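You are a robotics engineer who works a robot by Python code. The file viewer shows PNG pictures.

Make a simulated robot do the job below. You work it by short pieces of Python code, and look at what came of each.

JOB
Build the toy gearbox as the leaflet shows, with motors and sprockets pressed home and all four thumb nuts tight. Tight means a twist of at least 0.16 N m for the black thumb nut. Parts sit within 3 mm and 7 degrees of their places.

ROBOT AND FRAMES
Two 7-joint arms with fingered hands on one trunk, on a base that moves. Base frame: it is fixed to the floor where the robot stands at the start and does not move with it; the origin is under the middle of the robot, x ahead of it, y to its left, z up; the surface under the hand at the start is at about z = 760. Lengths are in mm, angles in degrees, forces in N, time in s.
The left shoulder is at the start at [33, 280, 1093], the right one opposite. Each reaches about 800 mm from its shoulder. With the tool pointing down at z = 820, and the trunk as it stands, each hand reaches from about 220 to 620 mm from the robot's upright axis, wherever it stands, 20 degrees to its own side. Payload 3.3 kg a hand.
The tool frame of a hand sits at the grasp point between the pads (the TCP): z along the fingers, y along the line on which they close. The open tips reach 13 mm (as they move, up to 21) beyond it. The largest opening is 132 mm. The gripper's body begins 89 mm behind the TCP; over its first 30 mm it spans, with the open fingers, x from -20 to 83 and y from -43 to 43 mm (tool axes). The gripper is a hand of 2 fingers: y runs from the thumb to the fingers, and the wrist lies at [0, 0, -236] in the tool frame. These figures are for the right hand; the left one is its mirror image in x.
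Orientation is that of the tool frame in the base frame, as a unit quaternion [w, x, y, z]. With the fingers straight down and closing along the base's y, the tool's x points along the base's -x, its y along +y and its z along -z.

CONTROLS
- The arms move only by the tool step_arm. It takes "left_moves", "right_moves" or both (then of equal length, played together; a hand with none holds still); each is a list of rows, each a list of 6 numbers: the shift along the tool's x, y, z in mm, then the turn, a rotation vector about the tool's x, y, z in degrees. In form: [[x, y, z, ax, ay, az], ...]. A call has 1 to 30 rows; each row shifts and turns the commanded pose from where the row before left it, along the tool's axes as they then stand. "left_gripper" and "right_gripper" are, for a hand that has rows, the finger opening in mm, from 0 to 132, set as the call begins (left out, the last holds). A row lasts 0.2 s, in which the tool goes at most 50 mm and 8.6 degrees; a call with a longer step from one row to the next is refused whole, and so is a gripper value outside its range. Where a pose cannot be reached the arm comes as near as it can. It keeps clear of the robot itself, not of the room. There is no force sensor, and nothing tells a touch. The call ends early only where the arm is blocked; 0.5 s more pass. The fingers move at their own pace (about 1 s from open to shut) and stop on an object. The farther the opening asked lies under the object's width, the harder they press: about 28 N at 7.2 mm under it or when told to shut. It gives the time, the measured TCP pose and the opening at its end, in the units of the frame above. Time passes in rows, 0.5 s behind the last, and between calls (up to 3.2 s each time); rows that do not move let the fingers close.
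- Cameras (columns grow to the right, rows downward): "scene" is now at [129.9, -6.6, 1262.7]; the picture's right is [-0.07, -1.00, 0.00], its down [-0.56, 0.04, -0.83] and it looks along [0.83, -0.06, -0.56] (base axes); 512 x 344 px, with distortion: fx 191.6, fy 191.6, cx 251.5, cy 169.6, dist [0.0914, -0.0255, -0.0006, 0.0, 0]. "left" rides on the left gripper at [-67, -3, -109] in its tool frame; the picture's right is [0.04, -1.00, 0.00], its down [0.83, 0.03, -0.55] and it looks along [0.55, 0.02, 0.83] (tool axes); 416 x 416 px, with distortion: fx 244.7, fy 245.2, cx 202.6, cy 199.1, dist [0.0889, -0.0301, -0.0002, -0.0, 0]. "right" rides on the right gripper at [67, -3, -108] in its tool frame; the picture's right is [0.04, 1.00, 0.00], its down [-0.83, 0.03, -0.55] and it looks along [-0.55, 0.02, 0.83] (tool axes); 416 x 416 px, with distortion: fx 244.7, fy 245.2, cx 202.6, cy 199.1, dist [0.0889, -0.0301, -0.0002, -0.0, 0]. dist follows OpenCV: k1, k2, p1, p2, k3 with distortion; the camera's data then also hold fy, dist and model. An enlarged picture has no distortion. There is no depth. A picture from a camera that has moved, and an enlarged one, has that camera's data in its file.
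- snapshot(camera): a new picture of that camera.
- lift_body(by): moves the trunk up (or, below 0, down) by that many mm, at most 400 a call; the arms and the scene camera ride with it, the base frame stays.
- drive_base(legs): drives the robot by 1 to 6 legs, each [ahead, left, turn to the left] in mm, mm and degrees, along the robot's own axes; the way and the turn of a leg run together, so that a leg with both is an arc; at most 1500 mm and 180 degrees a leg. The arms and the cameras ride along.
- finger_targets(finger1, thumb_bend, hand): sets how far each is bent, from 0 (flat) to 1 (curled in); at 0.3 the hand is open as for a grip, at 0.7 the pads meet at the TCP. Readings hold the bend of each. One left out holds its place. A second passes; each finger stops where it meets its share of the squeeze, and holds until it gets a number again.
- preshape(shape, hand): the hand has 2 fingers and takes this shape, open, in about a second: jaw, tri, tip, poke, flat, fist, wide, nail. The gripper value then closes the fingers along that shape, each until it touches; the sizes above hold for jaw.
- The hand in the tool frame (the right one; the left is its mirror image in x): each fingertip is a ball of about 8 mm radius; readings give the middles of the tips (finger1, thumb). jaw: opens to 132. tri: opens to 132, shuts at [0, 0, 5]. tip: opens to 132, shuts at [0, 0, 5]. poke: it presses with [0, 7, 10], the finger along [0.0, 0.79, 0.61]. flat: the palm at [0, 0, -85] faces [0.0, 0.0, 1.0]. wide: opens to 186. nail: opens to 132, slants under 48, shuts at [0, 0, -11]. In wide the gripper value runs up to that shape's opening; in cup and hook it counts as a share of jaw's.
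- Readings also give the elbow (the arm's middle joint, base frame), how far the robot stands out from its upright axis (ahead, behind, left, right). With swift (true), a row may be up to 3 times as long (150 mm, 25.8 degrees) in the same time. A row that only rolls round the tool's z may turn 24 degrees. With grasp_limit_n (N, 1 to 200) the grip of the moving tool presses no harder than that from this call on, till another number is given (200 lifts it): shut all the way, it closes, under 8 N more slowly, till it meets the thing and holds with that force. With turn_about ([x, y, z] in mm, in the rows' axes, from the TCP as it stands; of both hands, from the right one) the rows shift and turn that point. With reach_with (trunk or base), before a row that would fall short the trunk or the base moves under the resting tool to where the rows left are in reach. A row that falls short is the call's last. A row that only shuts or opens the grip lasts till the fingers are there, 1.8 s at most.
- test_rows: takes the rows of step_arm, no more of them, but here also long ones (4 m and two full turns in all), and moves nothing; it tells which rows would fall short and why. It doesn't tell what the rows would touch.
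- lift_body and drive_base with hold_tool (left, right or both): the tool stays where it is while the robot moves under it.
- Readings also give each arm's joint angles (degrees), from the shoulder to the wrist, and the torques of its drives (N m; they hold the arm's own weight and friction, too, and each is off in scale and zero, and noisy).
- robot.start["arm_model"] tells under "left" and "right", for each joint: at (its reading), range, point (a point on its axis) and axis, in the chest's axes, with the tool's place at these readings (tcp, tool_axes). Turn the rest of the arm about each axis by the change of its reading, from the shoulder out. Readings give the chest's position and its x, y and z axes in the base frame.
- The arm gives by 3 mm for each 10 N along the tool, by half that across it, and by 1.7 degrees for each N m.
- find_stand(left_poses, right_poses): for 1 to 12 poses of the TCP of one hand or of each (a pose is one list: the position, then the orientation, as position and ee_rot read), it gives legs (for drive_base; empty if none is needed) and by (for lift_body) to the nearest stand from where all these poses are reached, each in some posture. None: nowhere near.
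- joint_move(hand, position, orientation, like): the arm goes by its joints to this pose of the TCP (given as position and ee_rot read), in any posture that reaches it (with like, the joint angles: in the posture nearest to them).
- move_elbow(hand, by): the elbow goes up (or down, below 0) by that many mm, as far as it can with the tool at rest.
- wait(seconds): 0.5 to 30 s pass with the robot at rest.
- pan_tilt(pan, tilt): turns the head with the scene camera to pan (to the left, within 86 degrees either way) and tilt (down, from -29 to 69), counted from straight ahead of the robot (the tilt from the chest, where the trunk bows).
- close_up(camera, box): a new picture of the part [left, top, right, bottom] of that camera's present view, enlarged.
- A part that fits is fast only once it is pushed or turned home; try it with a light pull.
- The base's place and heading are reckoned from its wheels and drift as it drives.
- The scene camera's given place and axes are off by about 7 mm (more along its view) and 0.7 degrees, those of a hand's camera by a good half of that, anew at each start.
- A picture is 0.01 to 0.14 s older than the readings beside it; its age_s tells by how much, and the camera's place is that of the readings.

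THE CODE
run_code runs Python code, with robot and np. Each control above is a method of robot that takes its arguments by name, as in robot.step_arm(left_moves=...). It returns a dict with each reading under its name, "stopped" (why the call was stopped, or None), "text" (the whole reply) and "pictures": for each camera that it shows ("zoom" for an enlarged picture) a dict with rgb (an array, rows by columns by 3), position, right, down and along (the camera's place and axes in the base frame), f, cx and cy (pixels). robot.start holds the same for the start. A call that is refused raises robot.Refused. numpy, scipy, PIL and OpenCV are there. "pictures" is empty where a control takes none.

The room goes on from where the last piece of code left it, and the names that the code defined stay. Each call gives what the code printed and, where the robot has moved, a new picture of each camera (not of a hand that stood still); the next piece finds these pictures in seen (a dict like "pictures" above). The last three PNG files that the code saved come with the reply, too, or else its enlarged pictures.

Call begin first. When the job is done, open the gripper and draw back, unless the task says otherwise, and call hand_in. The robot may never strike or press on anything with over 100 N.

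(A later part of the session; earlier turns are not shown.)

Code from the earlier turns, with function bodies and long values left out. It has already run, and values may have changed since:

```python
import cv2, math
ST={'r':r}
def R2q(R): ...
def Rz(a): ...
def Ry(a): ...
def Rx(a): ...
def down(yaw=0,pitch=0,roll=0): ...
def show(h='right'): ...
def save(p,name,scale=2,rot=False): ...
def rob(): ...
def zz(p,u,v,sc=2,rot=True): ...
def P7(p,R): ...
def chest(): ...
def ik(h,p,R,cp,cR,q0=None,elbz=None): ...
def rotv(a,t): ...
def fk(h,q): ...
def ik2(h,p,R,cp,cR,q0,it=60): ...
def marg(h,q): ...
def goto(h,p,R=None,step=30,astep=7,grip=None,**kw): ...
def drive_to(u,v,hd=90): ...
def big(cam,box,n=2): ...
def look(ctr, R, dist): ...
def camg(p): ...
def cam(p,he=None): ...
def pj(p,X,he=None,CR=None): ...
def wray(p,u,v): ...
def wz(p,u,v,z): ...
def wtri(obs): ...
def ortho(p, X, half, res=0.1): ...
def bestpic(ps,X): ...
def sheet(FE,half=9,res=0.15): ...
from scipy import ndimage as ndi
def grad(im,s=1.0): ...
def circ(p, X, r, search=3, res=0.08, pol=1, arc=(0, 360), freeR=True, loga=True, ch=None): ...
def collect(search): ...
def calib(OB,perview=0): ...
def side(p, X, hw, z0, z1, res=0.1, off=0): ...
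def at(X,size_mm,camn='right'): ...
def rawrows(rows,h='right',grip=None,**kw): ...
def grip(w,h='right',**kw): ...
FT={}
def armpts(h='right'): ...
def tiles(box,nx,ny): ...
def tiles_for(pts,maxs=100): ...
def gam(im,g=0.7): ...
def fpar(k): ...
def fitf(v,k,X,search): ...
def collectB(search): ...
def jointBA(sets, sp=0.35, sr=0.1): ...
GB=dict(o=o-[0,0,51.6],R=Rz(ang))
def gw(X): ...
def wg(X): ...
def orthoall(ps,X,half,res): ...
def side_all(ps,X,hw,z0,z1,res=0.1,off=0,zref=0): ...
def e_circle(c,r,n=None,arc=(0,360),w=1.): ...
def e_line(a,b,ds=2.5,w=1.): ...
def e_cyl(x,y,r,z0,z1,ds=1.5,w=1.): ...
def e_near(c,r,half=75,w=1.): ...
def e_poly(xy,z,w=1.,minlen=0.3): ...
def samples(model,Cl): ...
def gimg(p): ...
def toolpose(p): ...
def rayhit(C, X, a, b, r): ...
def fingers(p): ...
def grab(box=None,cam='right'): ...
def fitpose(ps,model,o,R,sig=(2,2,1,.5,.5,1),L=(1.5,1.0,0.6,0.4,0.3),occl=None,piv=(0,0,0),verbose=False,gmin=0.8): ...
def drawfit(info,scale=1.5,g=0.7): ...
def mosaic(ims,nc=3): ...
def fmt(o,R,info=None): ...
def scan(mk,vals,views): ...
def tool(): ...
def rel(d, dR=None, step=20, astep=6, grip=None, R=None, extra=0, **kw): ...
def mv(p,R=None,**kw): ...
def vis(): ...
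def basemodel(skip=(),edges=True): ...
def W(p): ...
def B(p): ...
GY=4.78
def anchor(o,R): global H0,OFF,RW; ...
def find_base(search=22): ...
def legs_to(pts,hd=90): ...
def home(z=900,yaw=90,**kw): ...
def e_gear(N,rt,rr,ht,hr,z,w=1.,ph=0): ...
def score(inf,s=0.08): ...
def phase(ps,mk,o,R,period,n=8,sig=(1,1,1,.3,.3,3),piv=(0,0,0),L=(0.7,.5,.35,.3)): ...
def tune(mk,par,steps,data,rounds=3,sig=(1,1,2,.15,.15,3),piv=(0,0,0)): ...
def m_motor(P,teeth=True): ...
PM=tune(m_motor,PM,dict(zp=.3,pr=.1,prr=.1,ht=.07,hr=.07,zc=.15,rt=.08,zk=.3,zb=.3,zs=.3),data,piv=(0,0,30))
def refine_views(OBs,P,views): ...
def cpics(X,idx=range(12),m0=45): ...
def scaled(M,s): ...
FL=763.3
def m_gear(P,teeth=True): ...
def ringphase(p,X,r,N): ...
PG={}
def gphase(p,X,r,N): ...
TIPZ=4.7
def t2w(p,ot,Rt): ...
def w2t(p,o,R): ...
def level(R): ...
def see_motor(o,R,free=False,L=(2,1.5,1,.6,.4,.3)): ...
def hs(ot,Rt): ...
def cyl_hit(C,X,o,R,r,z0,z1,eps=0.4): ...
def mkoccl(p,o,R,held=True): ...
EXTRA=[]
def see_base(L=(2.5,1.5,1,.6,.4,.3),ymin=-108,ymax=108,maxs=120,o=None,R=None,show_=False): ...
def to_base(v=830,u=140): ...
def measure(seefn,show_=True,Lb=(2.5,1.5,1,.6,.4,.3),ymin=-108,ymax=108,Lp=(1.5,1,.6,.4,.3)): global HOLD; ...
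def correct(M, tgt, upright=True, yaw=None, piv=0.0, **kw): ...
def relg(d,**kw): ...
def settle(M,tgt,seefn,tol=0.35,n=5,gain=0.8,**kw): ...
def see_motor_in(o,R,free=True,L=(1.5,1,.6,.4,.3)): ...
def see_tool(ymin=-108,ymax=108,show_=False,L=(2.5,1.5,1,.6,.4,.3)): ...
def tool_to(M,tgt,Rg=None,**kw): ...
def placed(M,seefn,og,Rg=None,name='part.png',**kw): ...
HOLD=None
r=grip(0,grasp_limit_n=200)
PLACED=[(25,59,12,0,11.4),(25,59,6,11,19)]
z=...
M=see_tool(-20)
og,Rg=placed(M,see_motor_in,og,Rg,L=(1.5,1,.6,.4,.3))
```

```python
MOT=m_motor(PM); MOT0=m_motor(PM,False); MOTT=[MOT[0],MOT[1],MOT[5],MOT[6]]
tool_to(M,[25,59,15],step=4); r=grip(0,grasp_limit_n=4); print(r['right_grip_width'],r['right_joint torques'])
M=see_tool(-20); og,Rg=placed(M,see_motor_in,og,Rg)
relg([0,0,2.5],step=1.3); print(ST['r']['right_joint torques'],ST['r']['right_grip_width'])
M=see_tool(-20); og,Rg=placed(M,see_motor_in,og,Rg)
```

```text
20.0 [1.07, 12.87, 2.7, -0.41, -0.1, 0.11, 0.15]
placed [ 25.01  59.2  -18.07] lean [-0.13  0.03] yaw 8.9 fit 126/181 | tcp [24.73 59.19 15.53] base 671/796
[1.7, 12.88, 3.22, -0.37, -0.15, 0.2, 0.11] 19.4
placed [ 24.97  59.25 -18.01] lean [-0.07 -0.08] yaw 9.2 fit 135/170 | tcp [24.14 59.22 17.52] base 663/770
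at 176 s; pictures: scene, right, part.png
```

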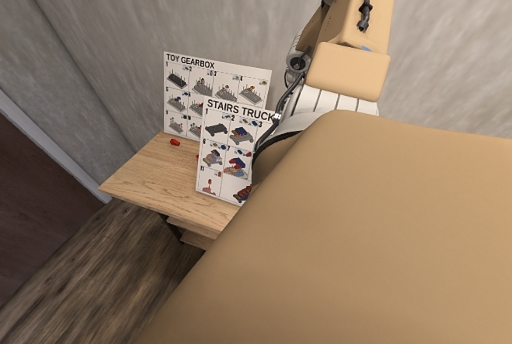

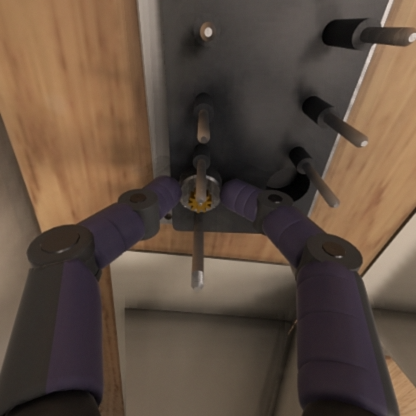

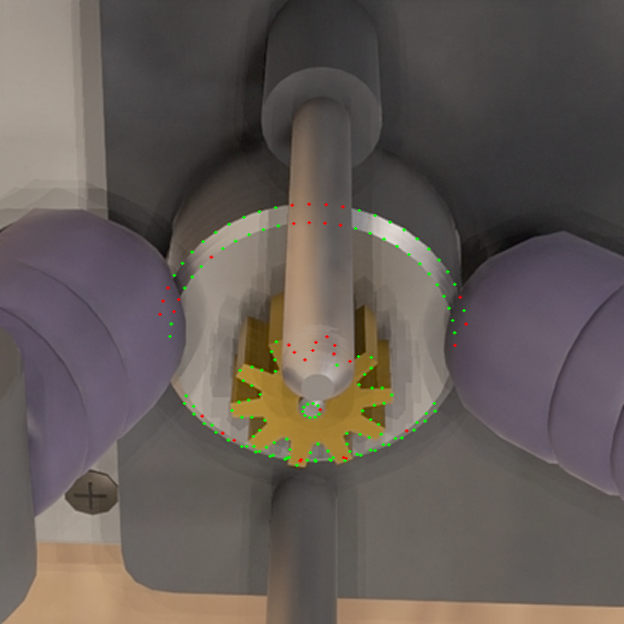

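```python
def leave(w=None):
    if w is not None: grip(w)
    tp,tR=tool(); rel([0,0,890-tp[2]],step=15); home()
def to_tray(u,v,ahead=25):
    (u0,v0),h=rob(); pts=[(u-675,v-ahead)]
    if v0>620: pts=[(u0,600)]+pts
    legs_to(pts); show()
    c=grab(); return c
leave(34)
c=to_tray(541,432)
X=np.array([541,432,FL+30]); p=at(X,90); Xo,rr,q=circ(p,X,11.1,20,res=0.2,pol=-1); print(Xo,rr,q)
mv([Xo[0],Xo[1],FL+62],down(90),grip=38)
p,o_,R_,inf=see_motor(np.r_[Xo[:2],FL],np.eye(3),L=(3,2,1.5,1,.6,.4,.3)); print(fmt(o_,R_,inf))
save(drawfit(inf,1.5)[0],'a.png',1)
```

```text
rob (array([-131.2 ,  391.09]), np.float64(90.86105294557917))
right p [542.6  420.47 900.17] yaw,pitch,roll [90.64 -0.19 -0.17] w 34.5 j [22.2, 136.6, -86.7, 102.3, -26.5, 32.1, -12.5] elb [ 373.  363. 1333.] t 184.1
[542.98 431.38 793.3 ] 11.033887454825356 1.0
o [543.42 430.8  763.65] yaw -0.36 tilt(x,y) 0.01 -0.08 n 276/297 rms 0.042 sd [0.03 0.11 0.24 0.1  0.1  0.67]
at 185 s; pictures: scene, right, left, a.png
```

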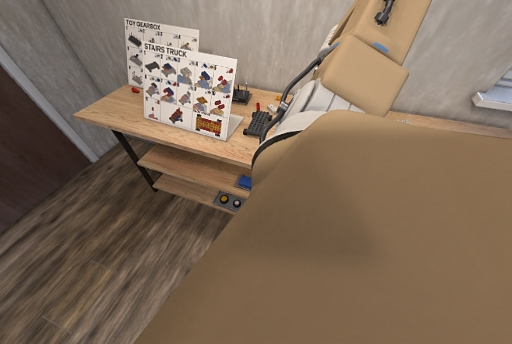

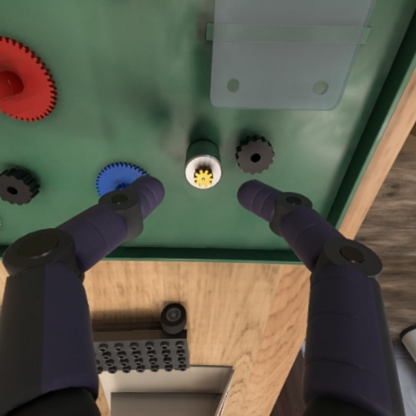

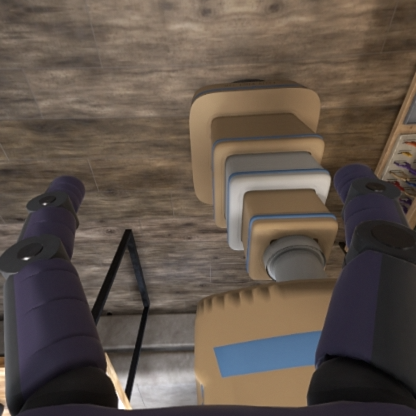

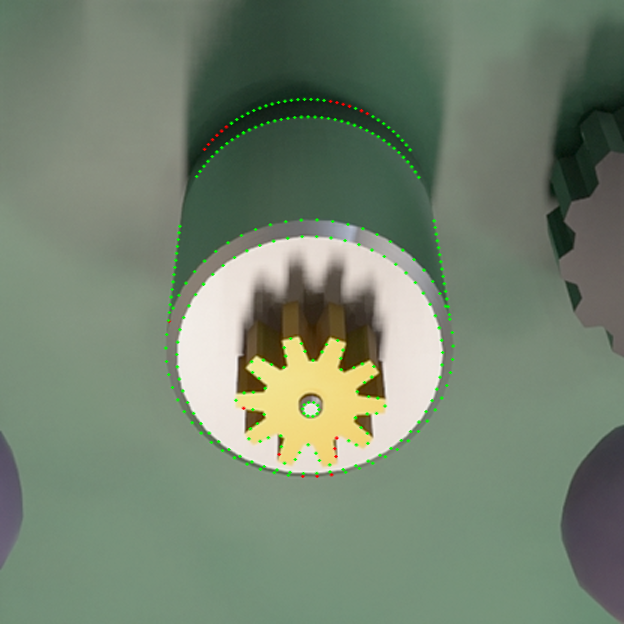

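```python
def approach(seefn,o,R,zg,wopen,yaw=90,pre=6,tol=0.6):
    tp,tR=tool()
    rel(o+[0,0,zg+TIPZ+pre]-tp,down(yaw)@tR.T,R=tR,step=10,grip=wopen)
    for i in range(4):
        p,o,R,inf=seefn(o,R,False); tp,tR=toolpose(p); e=o+[0,0,zg+TIPZ]-tp
        print('  err',e,f"{inf['inl']}/{inf['n']}")
        if np.linalg.norm(e[:2])<tol and abs(e[2])<0.5: break
        if i<3: rel(e*(1 if i==0 else .8),step=5)
    return o,R
def close_lift(seefn,o,R,force,up=25,step=8):
    global HOLD
    r=grip(0,grasp_limit_n=force); print('  w',r['right_grip_width'],r['right_fingertips'])
    p,o,R,inf=seefn(o,R,True); HOLD=w2t(p,o,R); print(' ',hs(*HOLD),f"{inf['inl']}/{inf['n']}"); i1=drawfit(inf,1.5)[0]
    rel([0,0,up],step=step)
    o,R=t2w(grab(),*HOLD); p,o,R,inf=seefn(o,R,True); HOLD=w2t(p,o,R); print(' ',hs(*HOLD),f"{inf['inl']}/{inf['n']}",ST['r']['right_grip_width'])
    save(np.hstack([i1,drawfit(inf,1.5)[0]]),'pick.png',1)
    return inf['inl']/inf['n']
o_,R_=approach(see_motor,o_,R_,26,36)
q=close_lift(see_motor,o_,R_,15)
if q>.6:
    rel([0,0,60]); to_base()
    mv(gw([-25,59,95]),down(90+GY)); M=measure(see_motor)
    correct(M,[-25,59,53]); M=measure(see_motor)
```

```text
err [ 0.91 -0.61 -6.31] 268/297
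  err [-0.44  0.31  0.43] 267/297
  w 19.4 [[-0.3, 16.0, 5.3], [-0.1, -18.1, 4.3]]
  in tool [-0.38 -0.12 29.73] lean(x,y) -0.35 -0.52 240/282
  in tool [-0.53 -0.1  29.75] lean(x,y) -0.17 -0.54 246/282 19.4
rob (array([147.86, 834.39]), np.float64(90.06105294557918))
o [821.61 889.2  788.37] yaw 4.87 tilt(x,y) -0.05 0.04 n 569/755 rms 0.067 sd [0.03 0.04 0.09 0.03 0.04 0.02]
anchor shift [ 1.11 -4.5  -0.73] 0.09
(array([146.67, 839.96]), np.float64(89.97005229089277))
right p [821.16 849.19 901.2 ] yaw,pitch,roll [90.08  0.36 -0.02] w 19.3 j [22.9, 137.0, -88.0, 102.0, -25.8, 32.6, -13.3] elb [ 643.  798. 1334.] t 195.2
part [-23.73  59.69  65.14] lean [0.39 0.31] yaw 0.2 | tcp [-23.9   59.05  94.87] | hold [-0.6  -0.1  29.73] | fit 528/701 243/282 db [-1.2   0.58 -1.61] w 19.3
part [-24.97  58.42  52.71] lean [0.15 0.12] yaw 0.4 | tcp [-25.29  57.66  82.43] | hold [-0.61 -0.11 29.73] | fit 228/680 248/282 db [-1.93  1.37  1.34] w 19.3
at 197 s; pictures: scene, right, left, pick.png, base.png, part.png
```

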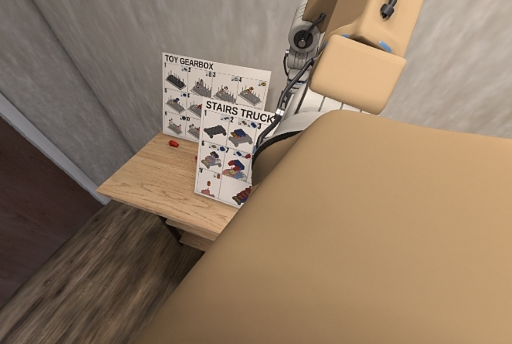

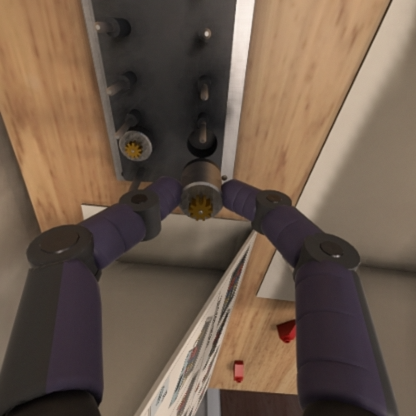

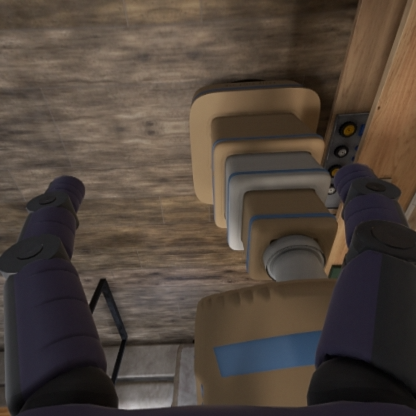

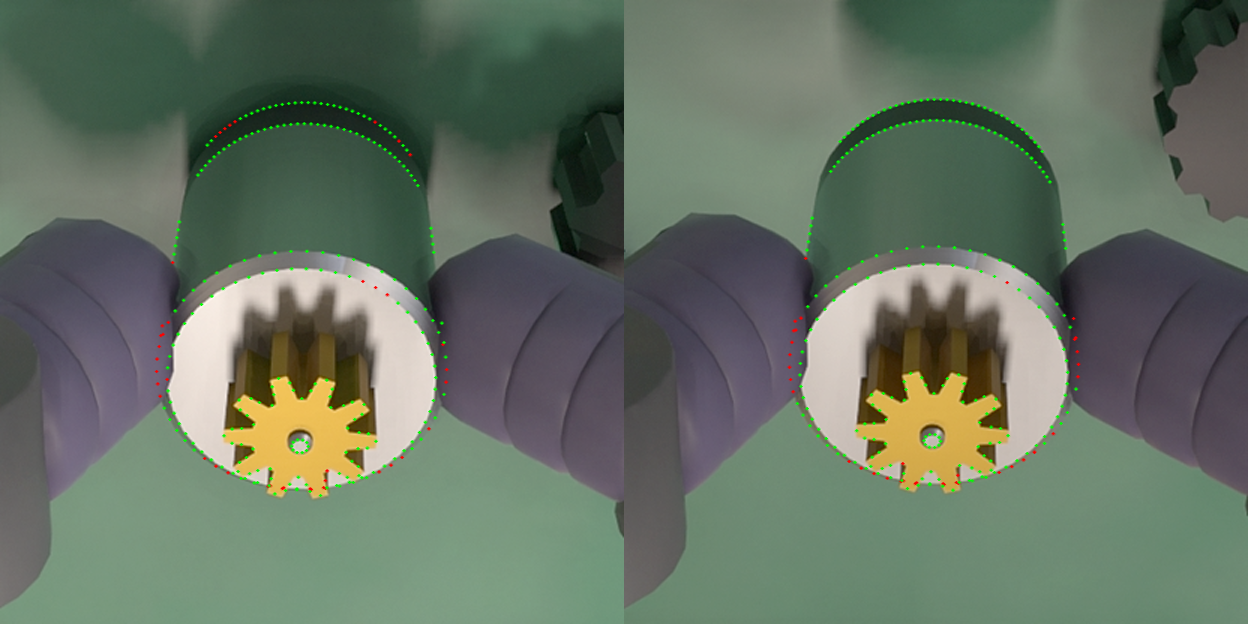

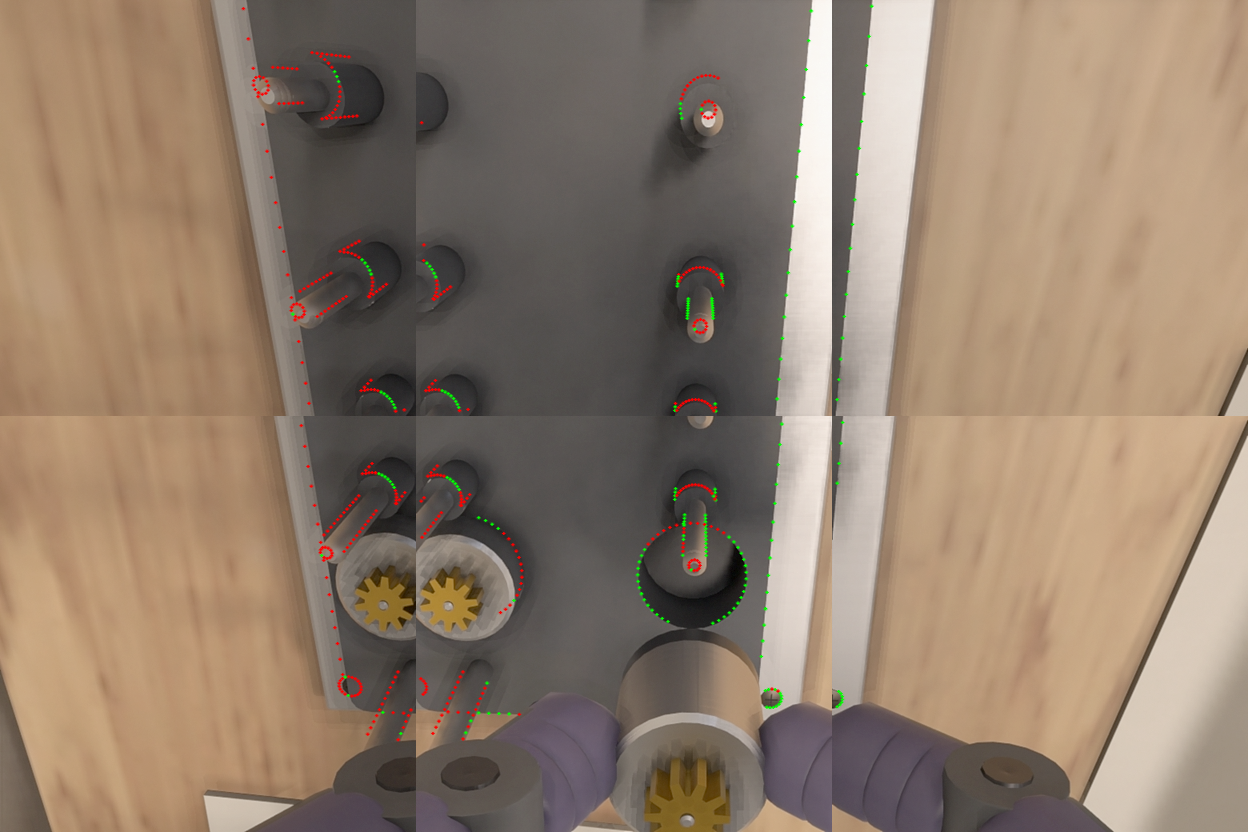

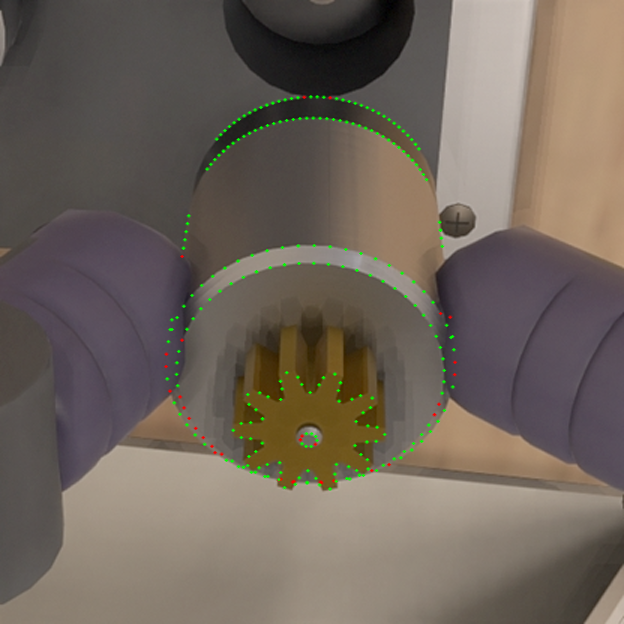

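```python
QMIN=dict(base=0.6)
def see_base(L=(2.5,1.5,1,.6,.4,.3),ymin=-108,ymax=108,maxs=120,o=None,R=None,show_=False):
    o=GB['o']+[-.5,0,-.6] if o is None else o; R=GB['R'] if R is None else R
    c=grab(); pts=o+np.array([[x,y,z] for x in (-48,48) for y in np.linspace(ymin,ymax,12) for z in (-15,0,50)])@R.T
    uv=pj(c,pts); C,Rc=cam(c); pts=pts[(uv[:,1]>-30)&(((pts-C)@Rc)[:,2]>30)]
    ps=tiles_for(pts,maxs)
    piv=(toolpose(c)[0]-o)@R; piv[2]=30
    model=basemodel(SKIP)+EXTRA; oc=mkoccl(c,o,R); best=None
    starts=[(0,0,0),(1,1,0),(-1,-1,0),(1,-1,0),(-1,1,0),(0,0,1.3),(0,0,-1.3),(2,0,0),(-2,0,0),(0,2,0),(0,-2,0),(0,2,-2),(0,-2,2)]
    for i,d in enumerate(starts):
        o1,R1,inf=fitpose(ps[1:],model,o+d,R,sig=(2,2,1.2,.12,.12,.25),L=L if i==0 else (1.5,1,.6),occl=oc,piv=piv)
        o1,R1,inf=fitpose(ps[1:],model,o1,R1,sig=(2,2,1.5,.2,.2,.4),L=(.4,.3),occl=oc,piv=piv)
        q=inf['inl']/inf['n']
        if best is None or q>best[0]: best=(q,o1,R1,inf)
        if best[0]>QMIN['base']+0.1: break
    q,o1,R1,inf=best
    if show_ or q<QMIN['base']: save(mosaic(drawfit(inf,1),3),'base.png',1)
    assert q>=QMIN['base'],('poor base fit',q)
    return c,o1,R1,inf
SKIP=['mF']
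def e_shift(M,d): 
    d=np.array(d,float); out=[]
    for m in M:
        if m[0]=='pts': out.append(('pts',m[1]+d,m[2],m[3]))
        elif m[0]=='cyl': out.append(('cyl',m[1]+d[:2],m[2],m[3]+d[2],m[4]))
        else: out.append(('near',m[1]+d,m[2],m[3],m[4]))
    return out
EXTRA=e_shift(MOT[:2],[25,59,-18])
M=measure(see_motor,ymin=-50)
for z in (25,8,2):
    correct(M,[-25,59,z],upright=(z==25),step=8); M=measure(see_motor,ymin=-20)
M=settle(M,[-25,59,1.5],see_motor,tol=0.5,ymin=-20)
relg([0,0,-4.5],step=2); M=measure(see_motor_in,ymin=-20)
```

```text
part [-24.98  58.24  53.21] lean [0.12 0.21] yaw 0.2 | tcp [-25.3   57.56  82.89] | hold [-0.59 -0.11 29.69] | fit 954/1273 247/282 db [-1.96  1.65  0.74] w 19.3
part [-26.16  61.3   24.25] lean [-0.79  0.27] yaw 0.6 | tcp [-26.33  60.52  54.21] | hold [-0.67  0.09 29.97] | fit 665/854 233/274 db [-0.82  0.28 -0.71] w 18.5
part [-24.48  58.21   8.18] lean [-0.86  0.21] yaw 0.5 | tcp [-24.66  57.44  38.05] | hold [-0.66  0.09 29.88] | fit 701/858 213/274 db [ 0.01  0.28 -1.3 ] w 18.5
part [-25.81  59.56   2.36] lean [-0.74  0.15] yaw 0.4 | tcp [-25.94  58.87  32.03] | hold [-0.6   0.09 29.66] | fit 711/853 215/275 db [0.43 1.14 0.32] w 18.5
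part [-25.46  58.78   1.5 ] lean [-0.89  0.05] yaw 0.6 | tcp [-25.73  58.08  31.08] | hold [-0.58 -0.02 29.58] | fit 650/781 216/275 db [-0.62  0.55 -0.85] w 18.5
part [-24.28  59.8    1.67] lean [-0.95  0.1 ] yaw 0.9 | tcp [-24.58  59.07  31.32] | hold [-0.61 -0.03 29.65] | fit 707/865 216/275 db [-0.55  0.57  0.36] w 18.5
part [-25.02  59.11   1.78] lean [-0.85  0.08] yaw 0.5 | tcp [-25.27  58.42  31.36] | hold [-0.59 -0.01 29.58] | fit 696/843 213/275 db [-0.49  2.48 -0.54] w 18.5
part [-25.19  58.89  -3.02] lean [-1.07 -0.05] yaw 0.4 | tcp [-25.52  58.03  26.66] | hold [-0.75 -0.05 29.69] | fit 604/728 143/184 db [-1.1   2.23 -1.28] w 18.5
at 203 s; pictures: scene, right, base.png, part.png
```

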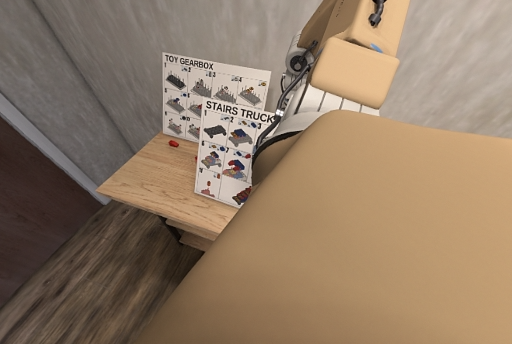

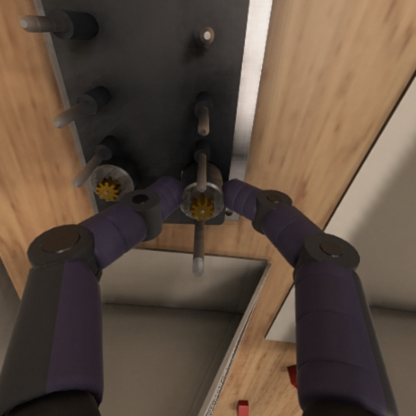

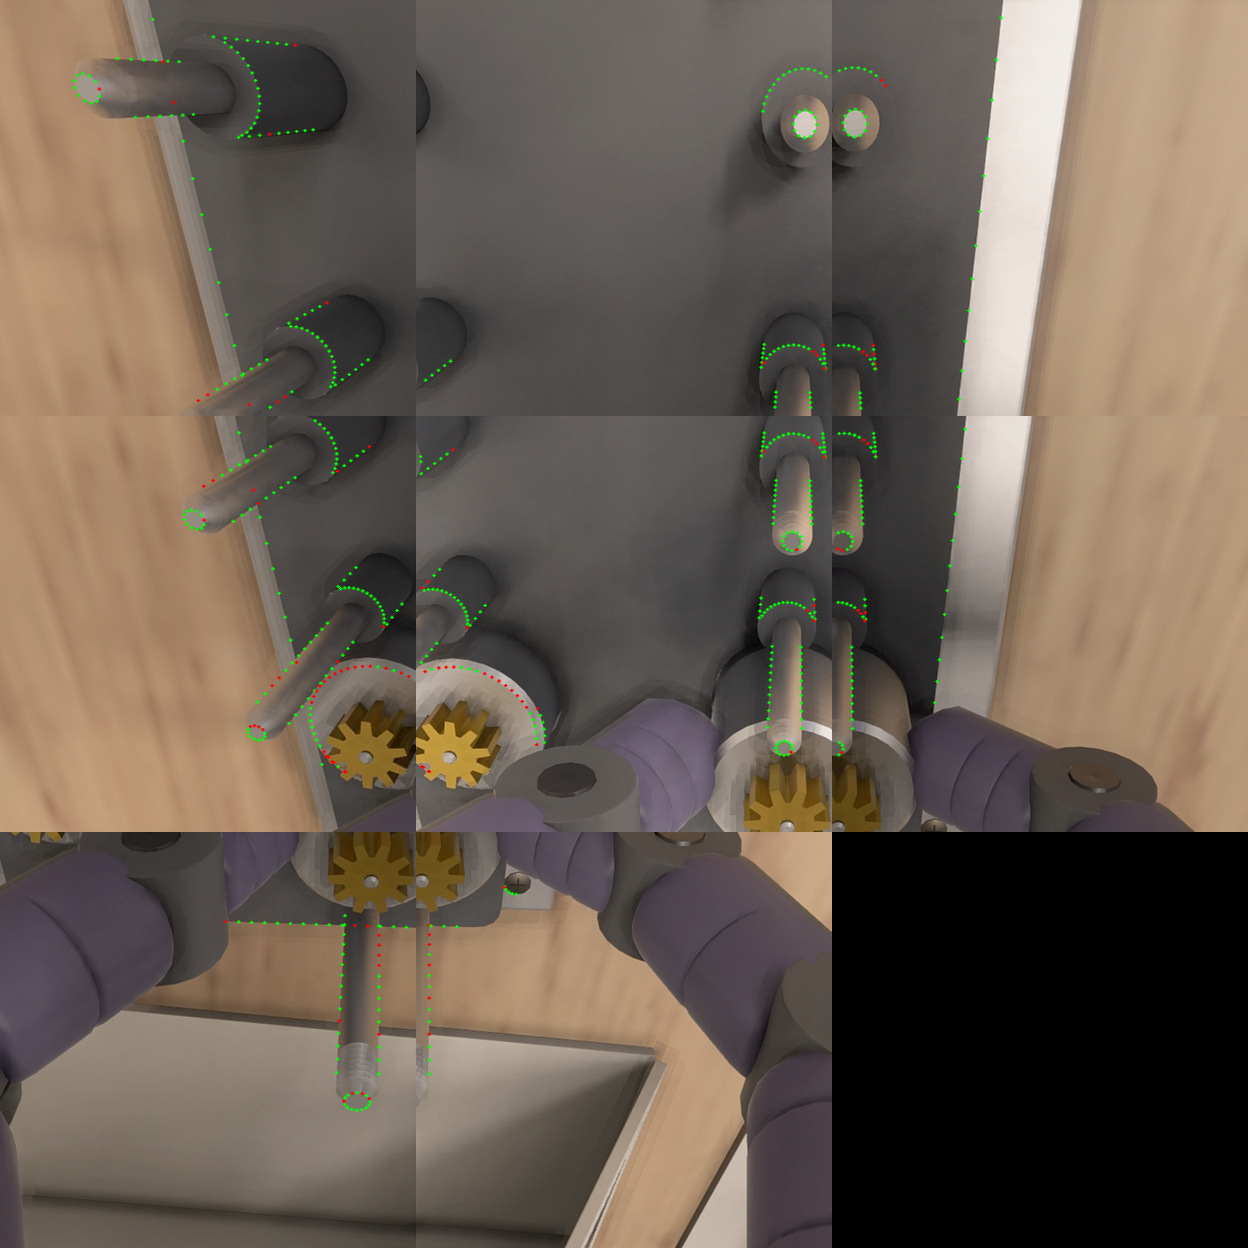

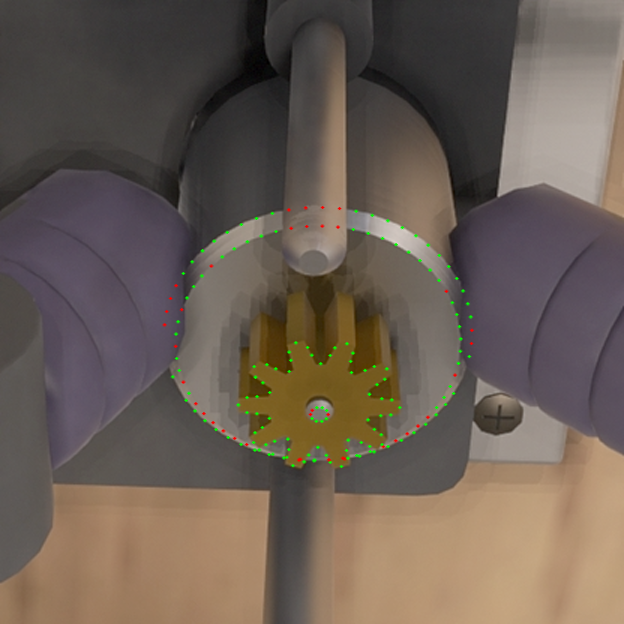

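```python
relg([0,0,-6],step=2); M=measure(see_motor_in,ymin=-20,show_=False)
grip(30); HOLD=None
relg([0,0,24],step=10)
M=see_tool(-20); og,Rg=placed(M,see_motor_in,[-25,59,-17.5],L=(3,2,1.5,1,.6,.4,.3))
PLACED+=[(-25,59,12,0,11.4),(-25,59,6,11,19)]; SKIP=['mF','mN']; EXTRA=[]
if og[2]<-16:
    grip(0,grasp_limit_n=200)
    tool_to(M,[-25,59,35],step=5); M=see_tool(-20); print(M['tg'],ST['r']['right_joint torques']); z=M['tg'][2]
    for dz in (z-29,3,3):
        relg([0,0,-dz],step=1.5); z-=dz; M=see_tool(-20); print(round(z,1),M['tg'],ST['r']['right_joint torques'])
    relg([0,0,22],step=6); grip(30,grasp_limit_n=8)
    M=see_tool(-20); og,Rg=placed(M,see_motor_in,og,Rg,L=(2,1.5,1,.6,.4,.3))
```

```text
part [-25.2   59.42  -8.9 ] lean [-1.16 -0.08] yaw 0.6 | tcp [-25.61  58.52  20.77] | hold [-0.79 -0.15 29.68] | fit 578/702 141/184 db [-0.24  1.25  0.29] w 18.5
placed [-25.18  59.31 -18.15] lean [0.03 0.11] yaw -0.6 fit 165/190 | tcp [-25.05  57.55  45.07] base 746/988
[-25.68  59.58  34.81] [1.62, 11.48, 2.92, -0.41, 0.03, -0.24, 0.14]
29.0 [-25.25  60.31  32.25] [0.17, 7.53, 2.94, 0.44, 0.24, -0.3, 0.06]
26.0 [-25.49  60.26  31.83] [-0.61, 6.02, 1.76, -0.35, 0.09, -0.7, 0.13]
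23.0 [-25.77  60.28  31.41] [-1.02, 5.06, 1.84, -0.11, 0.12, -0.85, 0.11]
placed [-25.07  59.14 -18.03] lean [0.1  0.15] yaw -0.4 fit 162/190 | tcp [-25.28  59.6   44.79] base 694/820
at 214 s; pictures: scene, right, part.png
```

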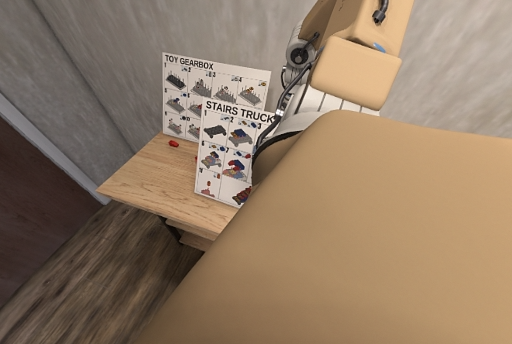

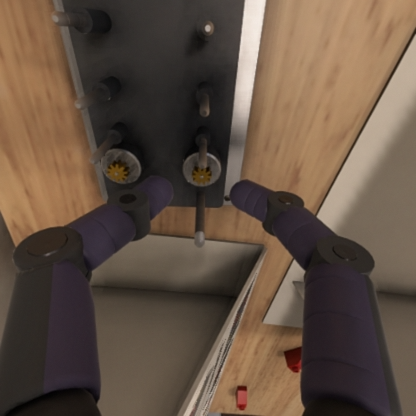

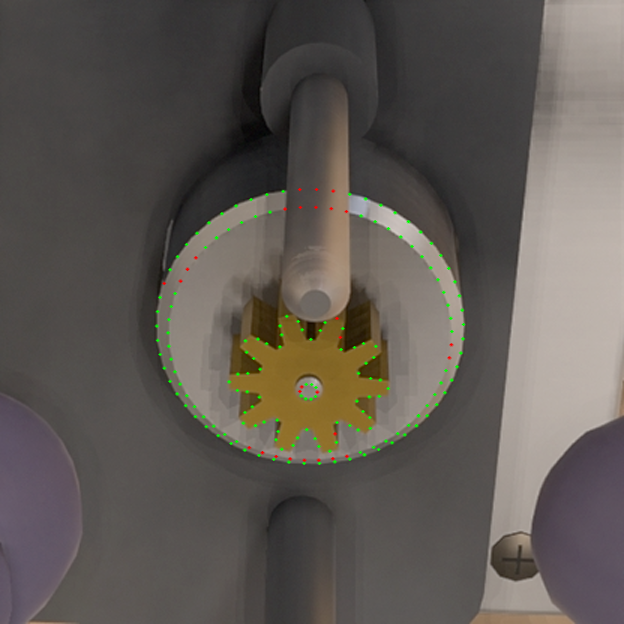

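```python
def in_tool(p,u,v,x):
    tp,tR=toolpose(p); o,r=wray(p,u,v); o=tR.T@(o-tp); r=tR.T@r; return o+r*(x-o[0])/r[0]
p=FT['jaw',24]
for x in (10,12,14):
    print(x,in_tool(p,367.5,204,x),in_tool(p,38,202.5,x),'rim',np.linalg.norm(in_tool(p,367.5,204,x)-in_tool(p,324,196,x)))
c=seen['right']; c=dict(c)
print(ST['r']['right_fingertips'])
for x in (12,14): print(in_tool(c,128,198,x),in_tool(c,286,202,x),in_tool(c,41,251,x+2),in_tool(c,347,254,x+2))
```

```text
10 [ 10.    34.13 -10.31] [ 10.   -29.9  -13.42] rim 8.53909441393239
12 [ 12.    32.94 -13.37] [ 12.   -29.   -16.38] rim 8.260871485502623
14 [ 14.    31.75 -16.43] [ 14.   -28.11 -19.34] rim 7.982648557072868
[[0.0, 22.8, 5.4], [0.4, -22.7, 5.2]]
[ 12.   -31.71 -16.76] [ 12.    36.29 -16.02] [ 14.   -48.84 -49.53] [ 14.    45.96 -47.48]
[ 14.   -30.73 -19.7 ] [ 14.    34.98 -18.99] [ 16.   -47.22 -51.44] [ 16.    44.27 -49.46]
at 214 s; pictures: none, as the robot has not moved
```

```python
tool_to(M,[-25,59,20],step=6); M=see_tool(-20)
tool_to(M,[-25,59,14.3],step=3); r=grip(0,grasp_limit_n=4); print(r['right_grip_width'],r['right_joint torques'])
M=see_tool(-20); og,Rg=placed(M,see_motor_in,og,Rg)
relg([0,0,2.5],step=1.3); print(ST['r']['right_joint torques'],ST['r']['right_grip_width'])
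M=see_tool(-20); og,Rg=placed(M,see_motor_in,og,Rg)
grip(30)
```

```text
21.2 [0.82, 10.9, 2.93, -0.09, -0.03, -0.03, 0.11]
placed [-25.02  59.17 -17.96] lean [0.01 0.05] yaw -0.1 fit 135/181 | tcp [-24.96  59.6   15.4 ] base 476/573
[1.49, 11.78, 2.13, -0.42, -0.09, -0.1, 0.13] 20.5
placed [-25.11  59.19 -17.96] lean [ 0.15 -0.02] yaw -0.2 fit 131/178 | tcp [-24.79  59.42  15.96] base 462/554
at 218 s; pictures: scene, right, part.png
```

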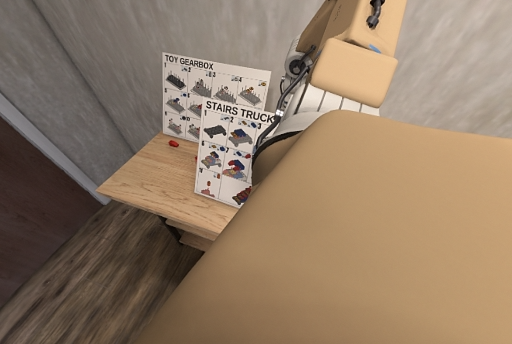

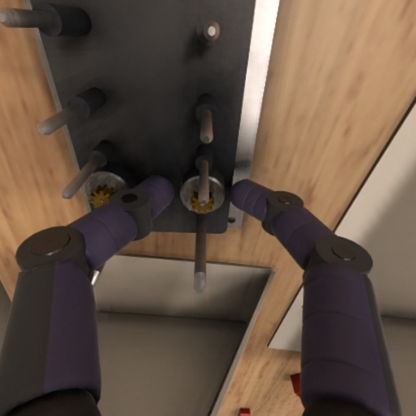

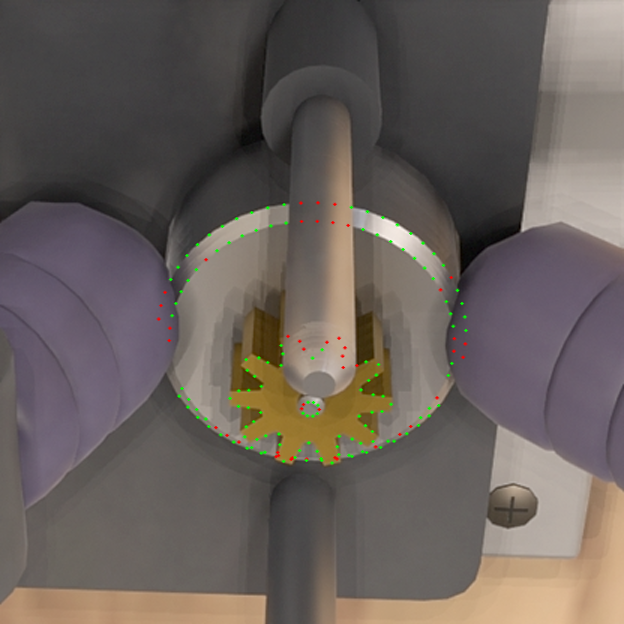

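```python
r=grip(0,grasp_limit_n=5); print(r['right_grip_width'],r['right_joint torques'],r['right_fingertips'])
M=see_tool(-20); og,Rg=placed(M,see_motor_in,og,Rg)
relg([0,0,3.5],step=1.2); print(ST['r']['right_joint torques'],ST['r']['right_grip_width'])
M=see_tool(-20); og,Rg=placed(M,see_motor_in,og,Rg)
grip(30)
```

```text
19.6 [0.8, 10.61, 3.2, -0.41, 0.0, -0.02, 0.15] [[-0.4, 18.0, 4.8], [0.2, -17.7, 5.2]]
placed [-25.04  59.1  -17.89] lean [0.03 0.08] yaw -0.3 fit 118/174 | tcp [-24.55  59.16  16.54] base 474/566
[0.36, 10.1, 2.6, -0.26, 0.05, -0.11, 0.14] 17.7
placed [-24.98  59.15 -17.88] lean [-0.04 -0.02] yaw -0.2 fit 110/136 | tcp [-25.3   59.3   21.26] base 532/616
at 221 s; pictures: scene, right, part.png
```

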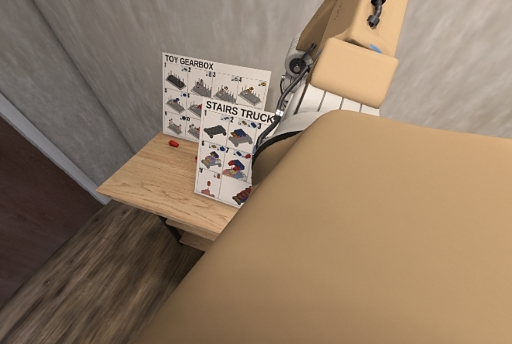

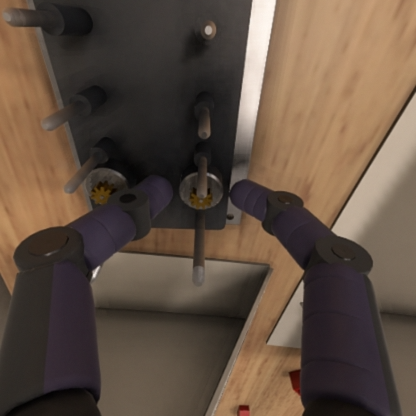

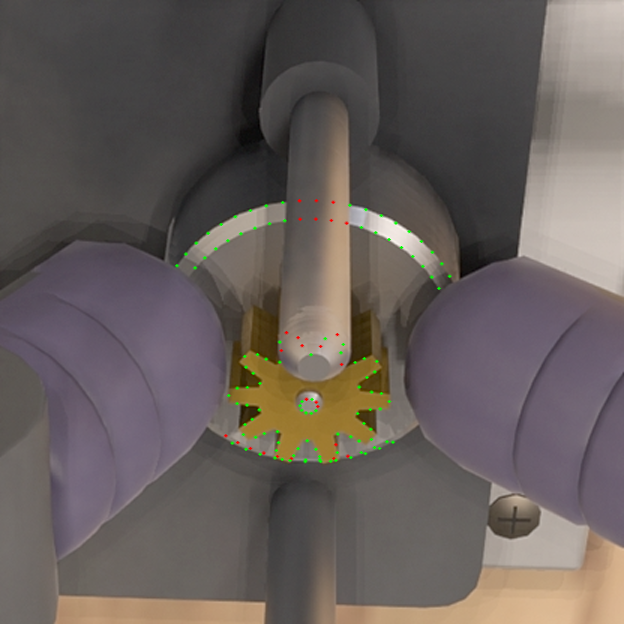

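```python
leave(30)
c=to_tray(721,496)
FP=[]
for w in (130,90,55,25,120,40):
    r=rawrows([[0]*6]*4,grip=w,grasp_limit_n=200); c=grab(); tp,tR=toolpose(c)
    for t in c['tips']: FP.append((at(tp+tR@t,36),np.array(t)))
    print(r['right_grip_width'],c['tips'])
save(mosaic([gam(p['rgb'],.5)[::2,::2] for p,t in FP],6),'a.png',1.1)
```

```text
rob (array([ 45.13, 470.22]), np.float64(89.97005229089277))
right p [719.93 487.32 899.  ] yaw,pitch,roll [89.93  0.02 -0.26] w 28.5 j [23.1, 136.3, -86.9, 101.8, -27.3, 31.9, -13.2] elb [ 544.  433. 1333.] t 228.0
129.0 [[-0.1, 72.8, 5.9], [0.1, -73.9, 4.0]]
85.7 [[0.0, 52.9, 4.8], [-0.6, -54.1, 5.1]]
54.1 [[0.3, 36.2, 5.1], [0.8, -35.9, 5.1]]
23.7 [[0.3, 19.6, 6.4], [-0.6, -20.6, 4.8]]
119.6 [[0.0, 67.6, 5.1], [-0.4, -68.6, 5.1]]
39.8 [[0.5, 27.4, 5.1], [-0.2, -27.6, 5.6]]
at 240 s; pictures: scene, right, left, a.png
```

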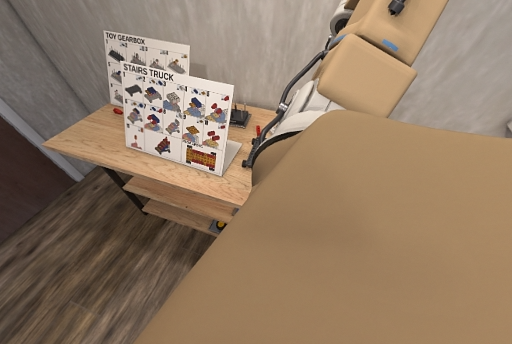

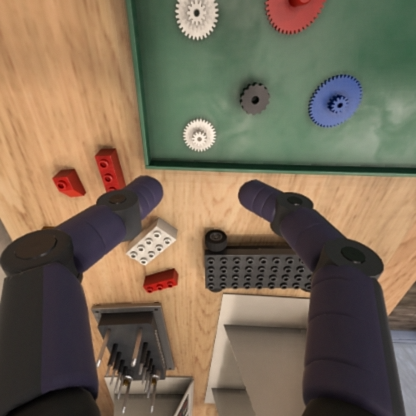

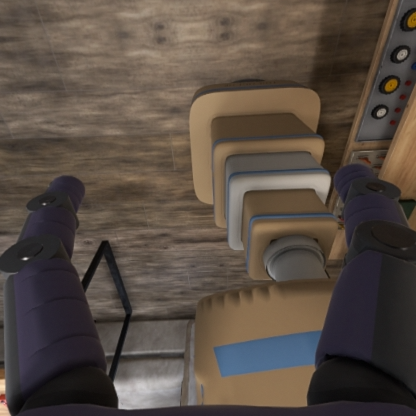

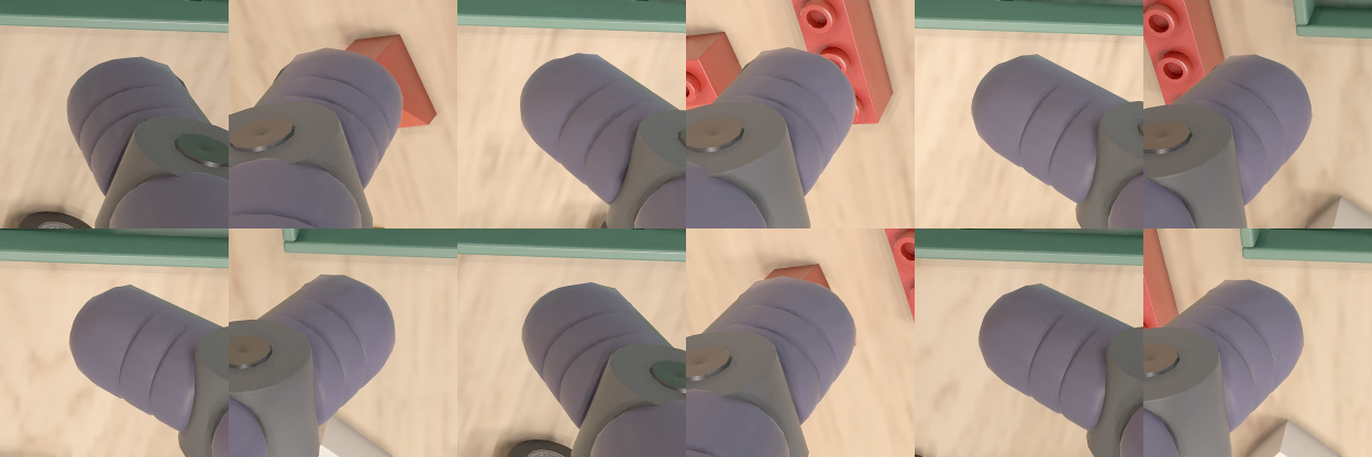

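```python
rows=[]
for p,t in FP:
    tp,tR=toolpose(p); C,Rc=cam(p); X=tp+tR@t; d=X-C;D=np.linalg.norm(d);d/=D
    a=-np.sign(t[1])*tR[:,1]; a-=d*(a@d); a/=np.linalg.norm(a); b=np.cross(d,a); b*=np.sign(b@tR[:,0])
    f=p['rgb'].astype(np.float32); out=[]
    for th in (-60,-30,0,30,60,90):
        n=np.cos(np.radians(th))*a+np.sin(np.radians(th))*b; s=np.arange(5,14,.02)
        uv=pj(p,X+s[:,None]*n).astype(np.float32); v=cv2.remap(f,uv[:,:1],uv[:,1:],cv2.INTER_LINEAR)[:,0]
        g_=np.linalg.norm(ndi.gaussian_filter1d(v,4,axis=0,order=1),axis=1); out.append(s[g_.argmax()])
    print(t,np.array(out)); rows.append(np.r_[t,out])
rows=np.array(rows); k=np.polyfit(abs(rows[:,1]),rows[:,5],1); print(k,'depth error',k[0]*130)
```

```text
[-0.1 72.8  5.9] [8.2  6.82 6.88 7.52 8.04 8.68]
[  0.1 -73.9   4. ] [ 9.72  7.94 12.98 12.5   9.6   9.98]
[ 0.  52.9  4.8] [7.22 7.24 7.88 8.66 9.14 9.56]
[ -0.6 -54.1   5.1] [ 8.78  7.62 12.18  8.94 10.92 10.12]
[ 0.3 36.2  5.1] [7.84 8.3  9.12 9.38 9.32 9.48]
[  0.8 -35.9   5.1] [8.78 8.16 8.48 8.62 8.88 9.28]
[ 0.3 19.6  6.4] [7.08 7.02 7.26 7.46 8.04 8.88]
[ -0.6 -20.6   4.8] [ 7.46  7.26  8.06  8.9   9.8  10.68]
[ 0.  67.6  5.1] [7.44 6.86 7.28 7.9  8.68 9.12]
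[ -0.4 -68.6   5.1] [ 8.38  7.4   7.94  8.58  9.36 12.  ]
[ 0.5 27.4  5.1] [7.38 7.66 8.04 8.36 8.74 9.18]
[ -0.2 -27.6   5.6] [7.4  6.86 7.22 7.64 8.52 9.42]
[0.03 7.28] depth error 3.721153686218121
at 240 s; pictures: none, as the robot has not moved
```

```python
CUR={}
def ringph(p,o,R,z,r,N):
    th=np.linspace(0,2*np.pi,720,endpoint=False); X=o+np.c_[r*np.cos(th),r*np.sin(th),0*th+z]@R.T; uv=pj(p,X).astype(np.float32)
    v=cv2.remap(p['rgb'].astype(np.float32),uv[:,0:1],uv[:,1:2],cv2.INTER_LINEAR)[:,0]
    ok=np.ones(720,bool); C,_=cam(p)
    for a,b,r_ in fingers(p): ok&=~rayhit(C,X,a,b,r_)
    ref=np.median(cv2.remap(p['rgb'].astype(np.float32),*[pj(p,o+np.c_[(r-2.2)*np.cos(th),(r-2.2)*np.sin(th),0*th+z]@R.T).astype(np.float32)[:,i:i+1] for i in (0,1)],cv2.INTER_LINEAR)[:,0][ok],axis=0)
    s=np.exp(-(np.linalg.norm(v-ref,axis=1)/(0.25*np.linalg.norm(ref)))**2); s=(s-s[ok].mean())*ok
    F=(s*np.exp(-1j*N*th)).sum(); return -np.degrees(np.angle(F))/N
def gear_occl(P,o,R):
    if P.get('red'): return lambda C,X: cyl_hit(C,X,o,R,5.4,4,23,1.0)
    return lambda C,X: cyl_hit(C,X,o,R,6.2,4,12.5,1.0)
def init_gear(kind,X,search=18):
    P=dict(PG[kind]); zt=P['zt']; X=np.array([X[0],X[1],FL+zt]); p=at(X,2*search+30)
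    if kind=='r': Xo,rr,q=circ(p,X,4.8,search,res=0.15,pol=0)
    else: Xo,rr,q=circ(p,X,2.25,search,res=0.12,pol=1)
    print('found',Xo,round(rr,2),round(q,2)); CUR['P']=P; CUR['new']=True
    return Xo-[0,0,zt],np.eye(3)
def see_gear(o,R,free=False,L=None):
    P=CUR['P']; N=P['N']; zt=P['zt']; p=at(o+R@[0,0,6],N+14); piv=(0,0,zt); t=4 if free else .12
    top=o+R@[0,0,zt]
    Xo,rr,q=circ(p,top,*((4.8,3) if P.get('red') else (2.22,2.5)),pol=0 if P.get('red') else 1,res=0.06)
    cands=[]
    if q>0.5: cands.append(o+Xo-top)
    cands.append(o)
    best=None; C,_=cam(p); vd=(top-C)/np.linalg.norm(top-C)
    tilts=[(0,0)]+([(2.5,0),(-2.5,0),(0,2.5),(0,-2.5),(5,0),(-5,0),(0,5),(0,-5),(4,4),(4,-4),(-4,4),(-4,-4),(9,0),(-9,0),(0,9),(0,-9)] if free else [])
    for oc in cands:
      for tx,ty in tilts:
        for dd in ((0,) if free and (tx,ty)!=(0,0) else (0,1.5,-1.5)):
            Rs=Rx(tx)@Ry(ty)@R; os_=oc+R@piv-Rs@piv+dd*vd
            a=ringph(p,os_,Rs,P['zd'],N/2+.1,N); Q=dict(P)
            if not P.get('red'):
                b=ringph(p,os_,Rs,zt,6.1,12)
                if CUR.get('new'):
                    Q['ph']=float(b-a)
                else:
                    j=min(range(-3,4),key=lambda j:abs((b-(a+j*360/N)-P['ph']+15)%30-15)+abs(j)*.01); a+=j*360/N
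            Rs=Rs@Rz(a)
            o1,R1,inf=fitpose([p],m_gear(Q),os_,Rs,sig=(1,1,2,t,t,3),piv=piv,L=(.7,.6,.45,.35,.3),occl=gear_occl(P,os_,Rs)); sc=score(inf)/inf['n']
            if best is None or sc>best[0]: best=(sc,o1,R1,inf,Q)
            if best[0]>0.5: break
        if best[0]>0.5: break
      if best[0]>0.5: break
    sc,o1,R1,inf,Q=best
    o1,R1,inf=fitpose([p],m_gear(Q),o1,R1,sig=(1,1,2,t,t,3),piv=piv,L=(.35,.3),occl=gear_occl(P,o1,R1))
    if CUR.get('new') and sc>.4:
        if not P.get('red'): Q['ph']=float(ringph(p,o1,R1,zt,6.1,12))
        CUR['P']=Q; CUR['new']=False
    inf['sc']=sc
    return p,o1,R1,inf
o_,R_=init_gear('w',[721,496])
mv(o_+[0,0,50],down(90),grip=26)
p,o_,R_,inf=see_gear(o_,R_); print(fmt(o_,R_,inf),inf['sc'],CUR['P']['ph']); save(drawfit(inf,1.7)[0],'a.png',1)
```

```text
found [721.76 500.02 776.2 ] 2.26 1.0
o [722.18 500.27 762.33] yaw 3.74 tilt(x,y) -0.02 -0.02 n 216/222 rms 0.052 sd [0.03 0.18 0.35 0.11 0.11 0.15] 0.8199638686722619 -6.290679895547133
at 241 s; pictures: scene, right, a.png
```

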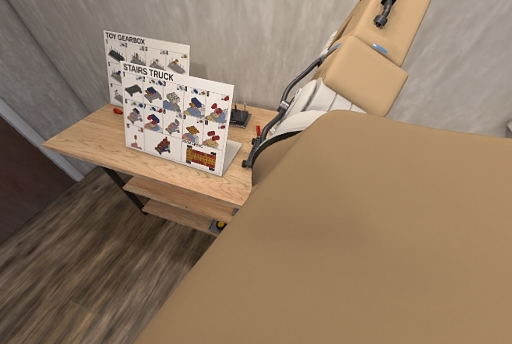

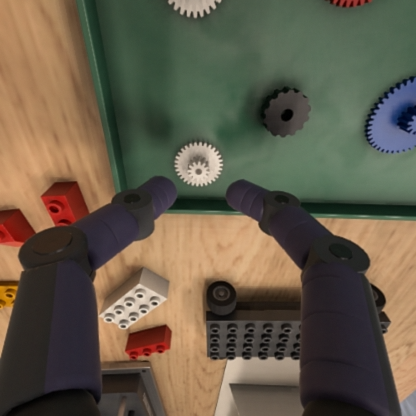

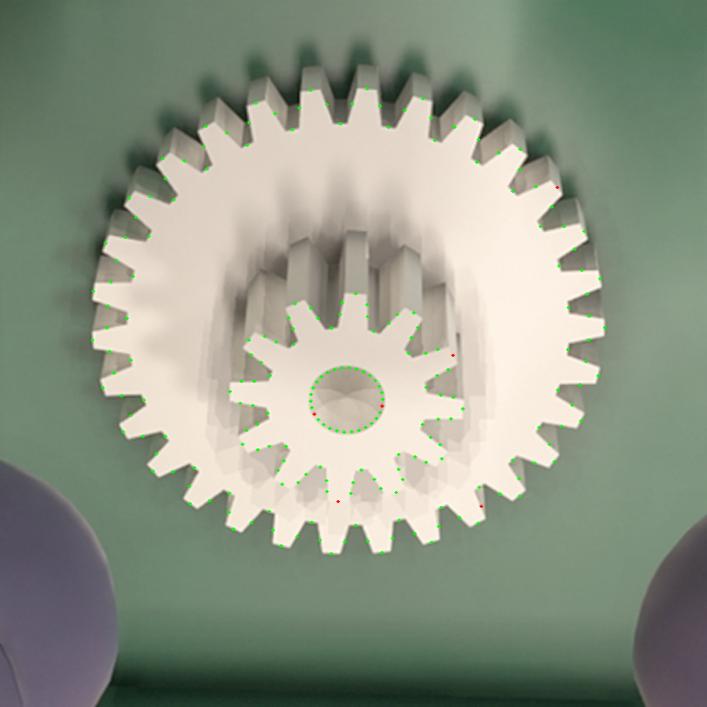

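```python
o_,R_=approach(see_gear,o_,R_,13.3,24,pre=5,tol=0.5)
q=close_lift(see_gear,o_,R_,8,up=15,step=5)
```

```text
err [-0.83 -1.25 -5.  ] 201/205
  err [-1.27 -0.53 -1.04] 191/197
  err [ 0.08 -0.1  -0.15] 190/193
  w 12.3 [[0.2, 13.7, 6.2], [-0.7, -14.7, 5.3]]
  in tool [ 0.13 -2.21 18.17] lean(x,y) -0.05 -0.02 142/160
  in tool [ 0.09 -2.18 18.09] lean(x,y) 0.64 0.32 142/161 12.2
at 246 s; pictures: scene, right, pick.png
```

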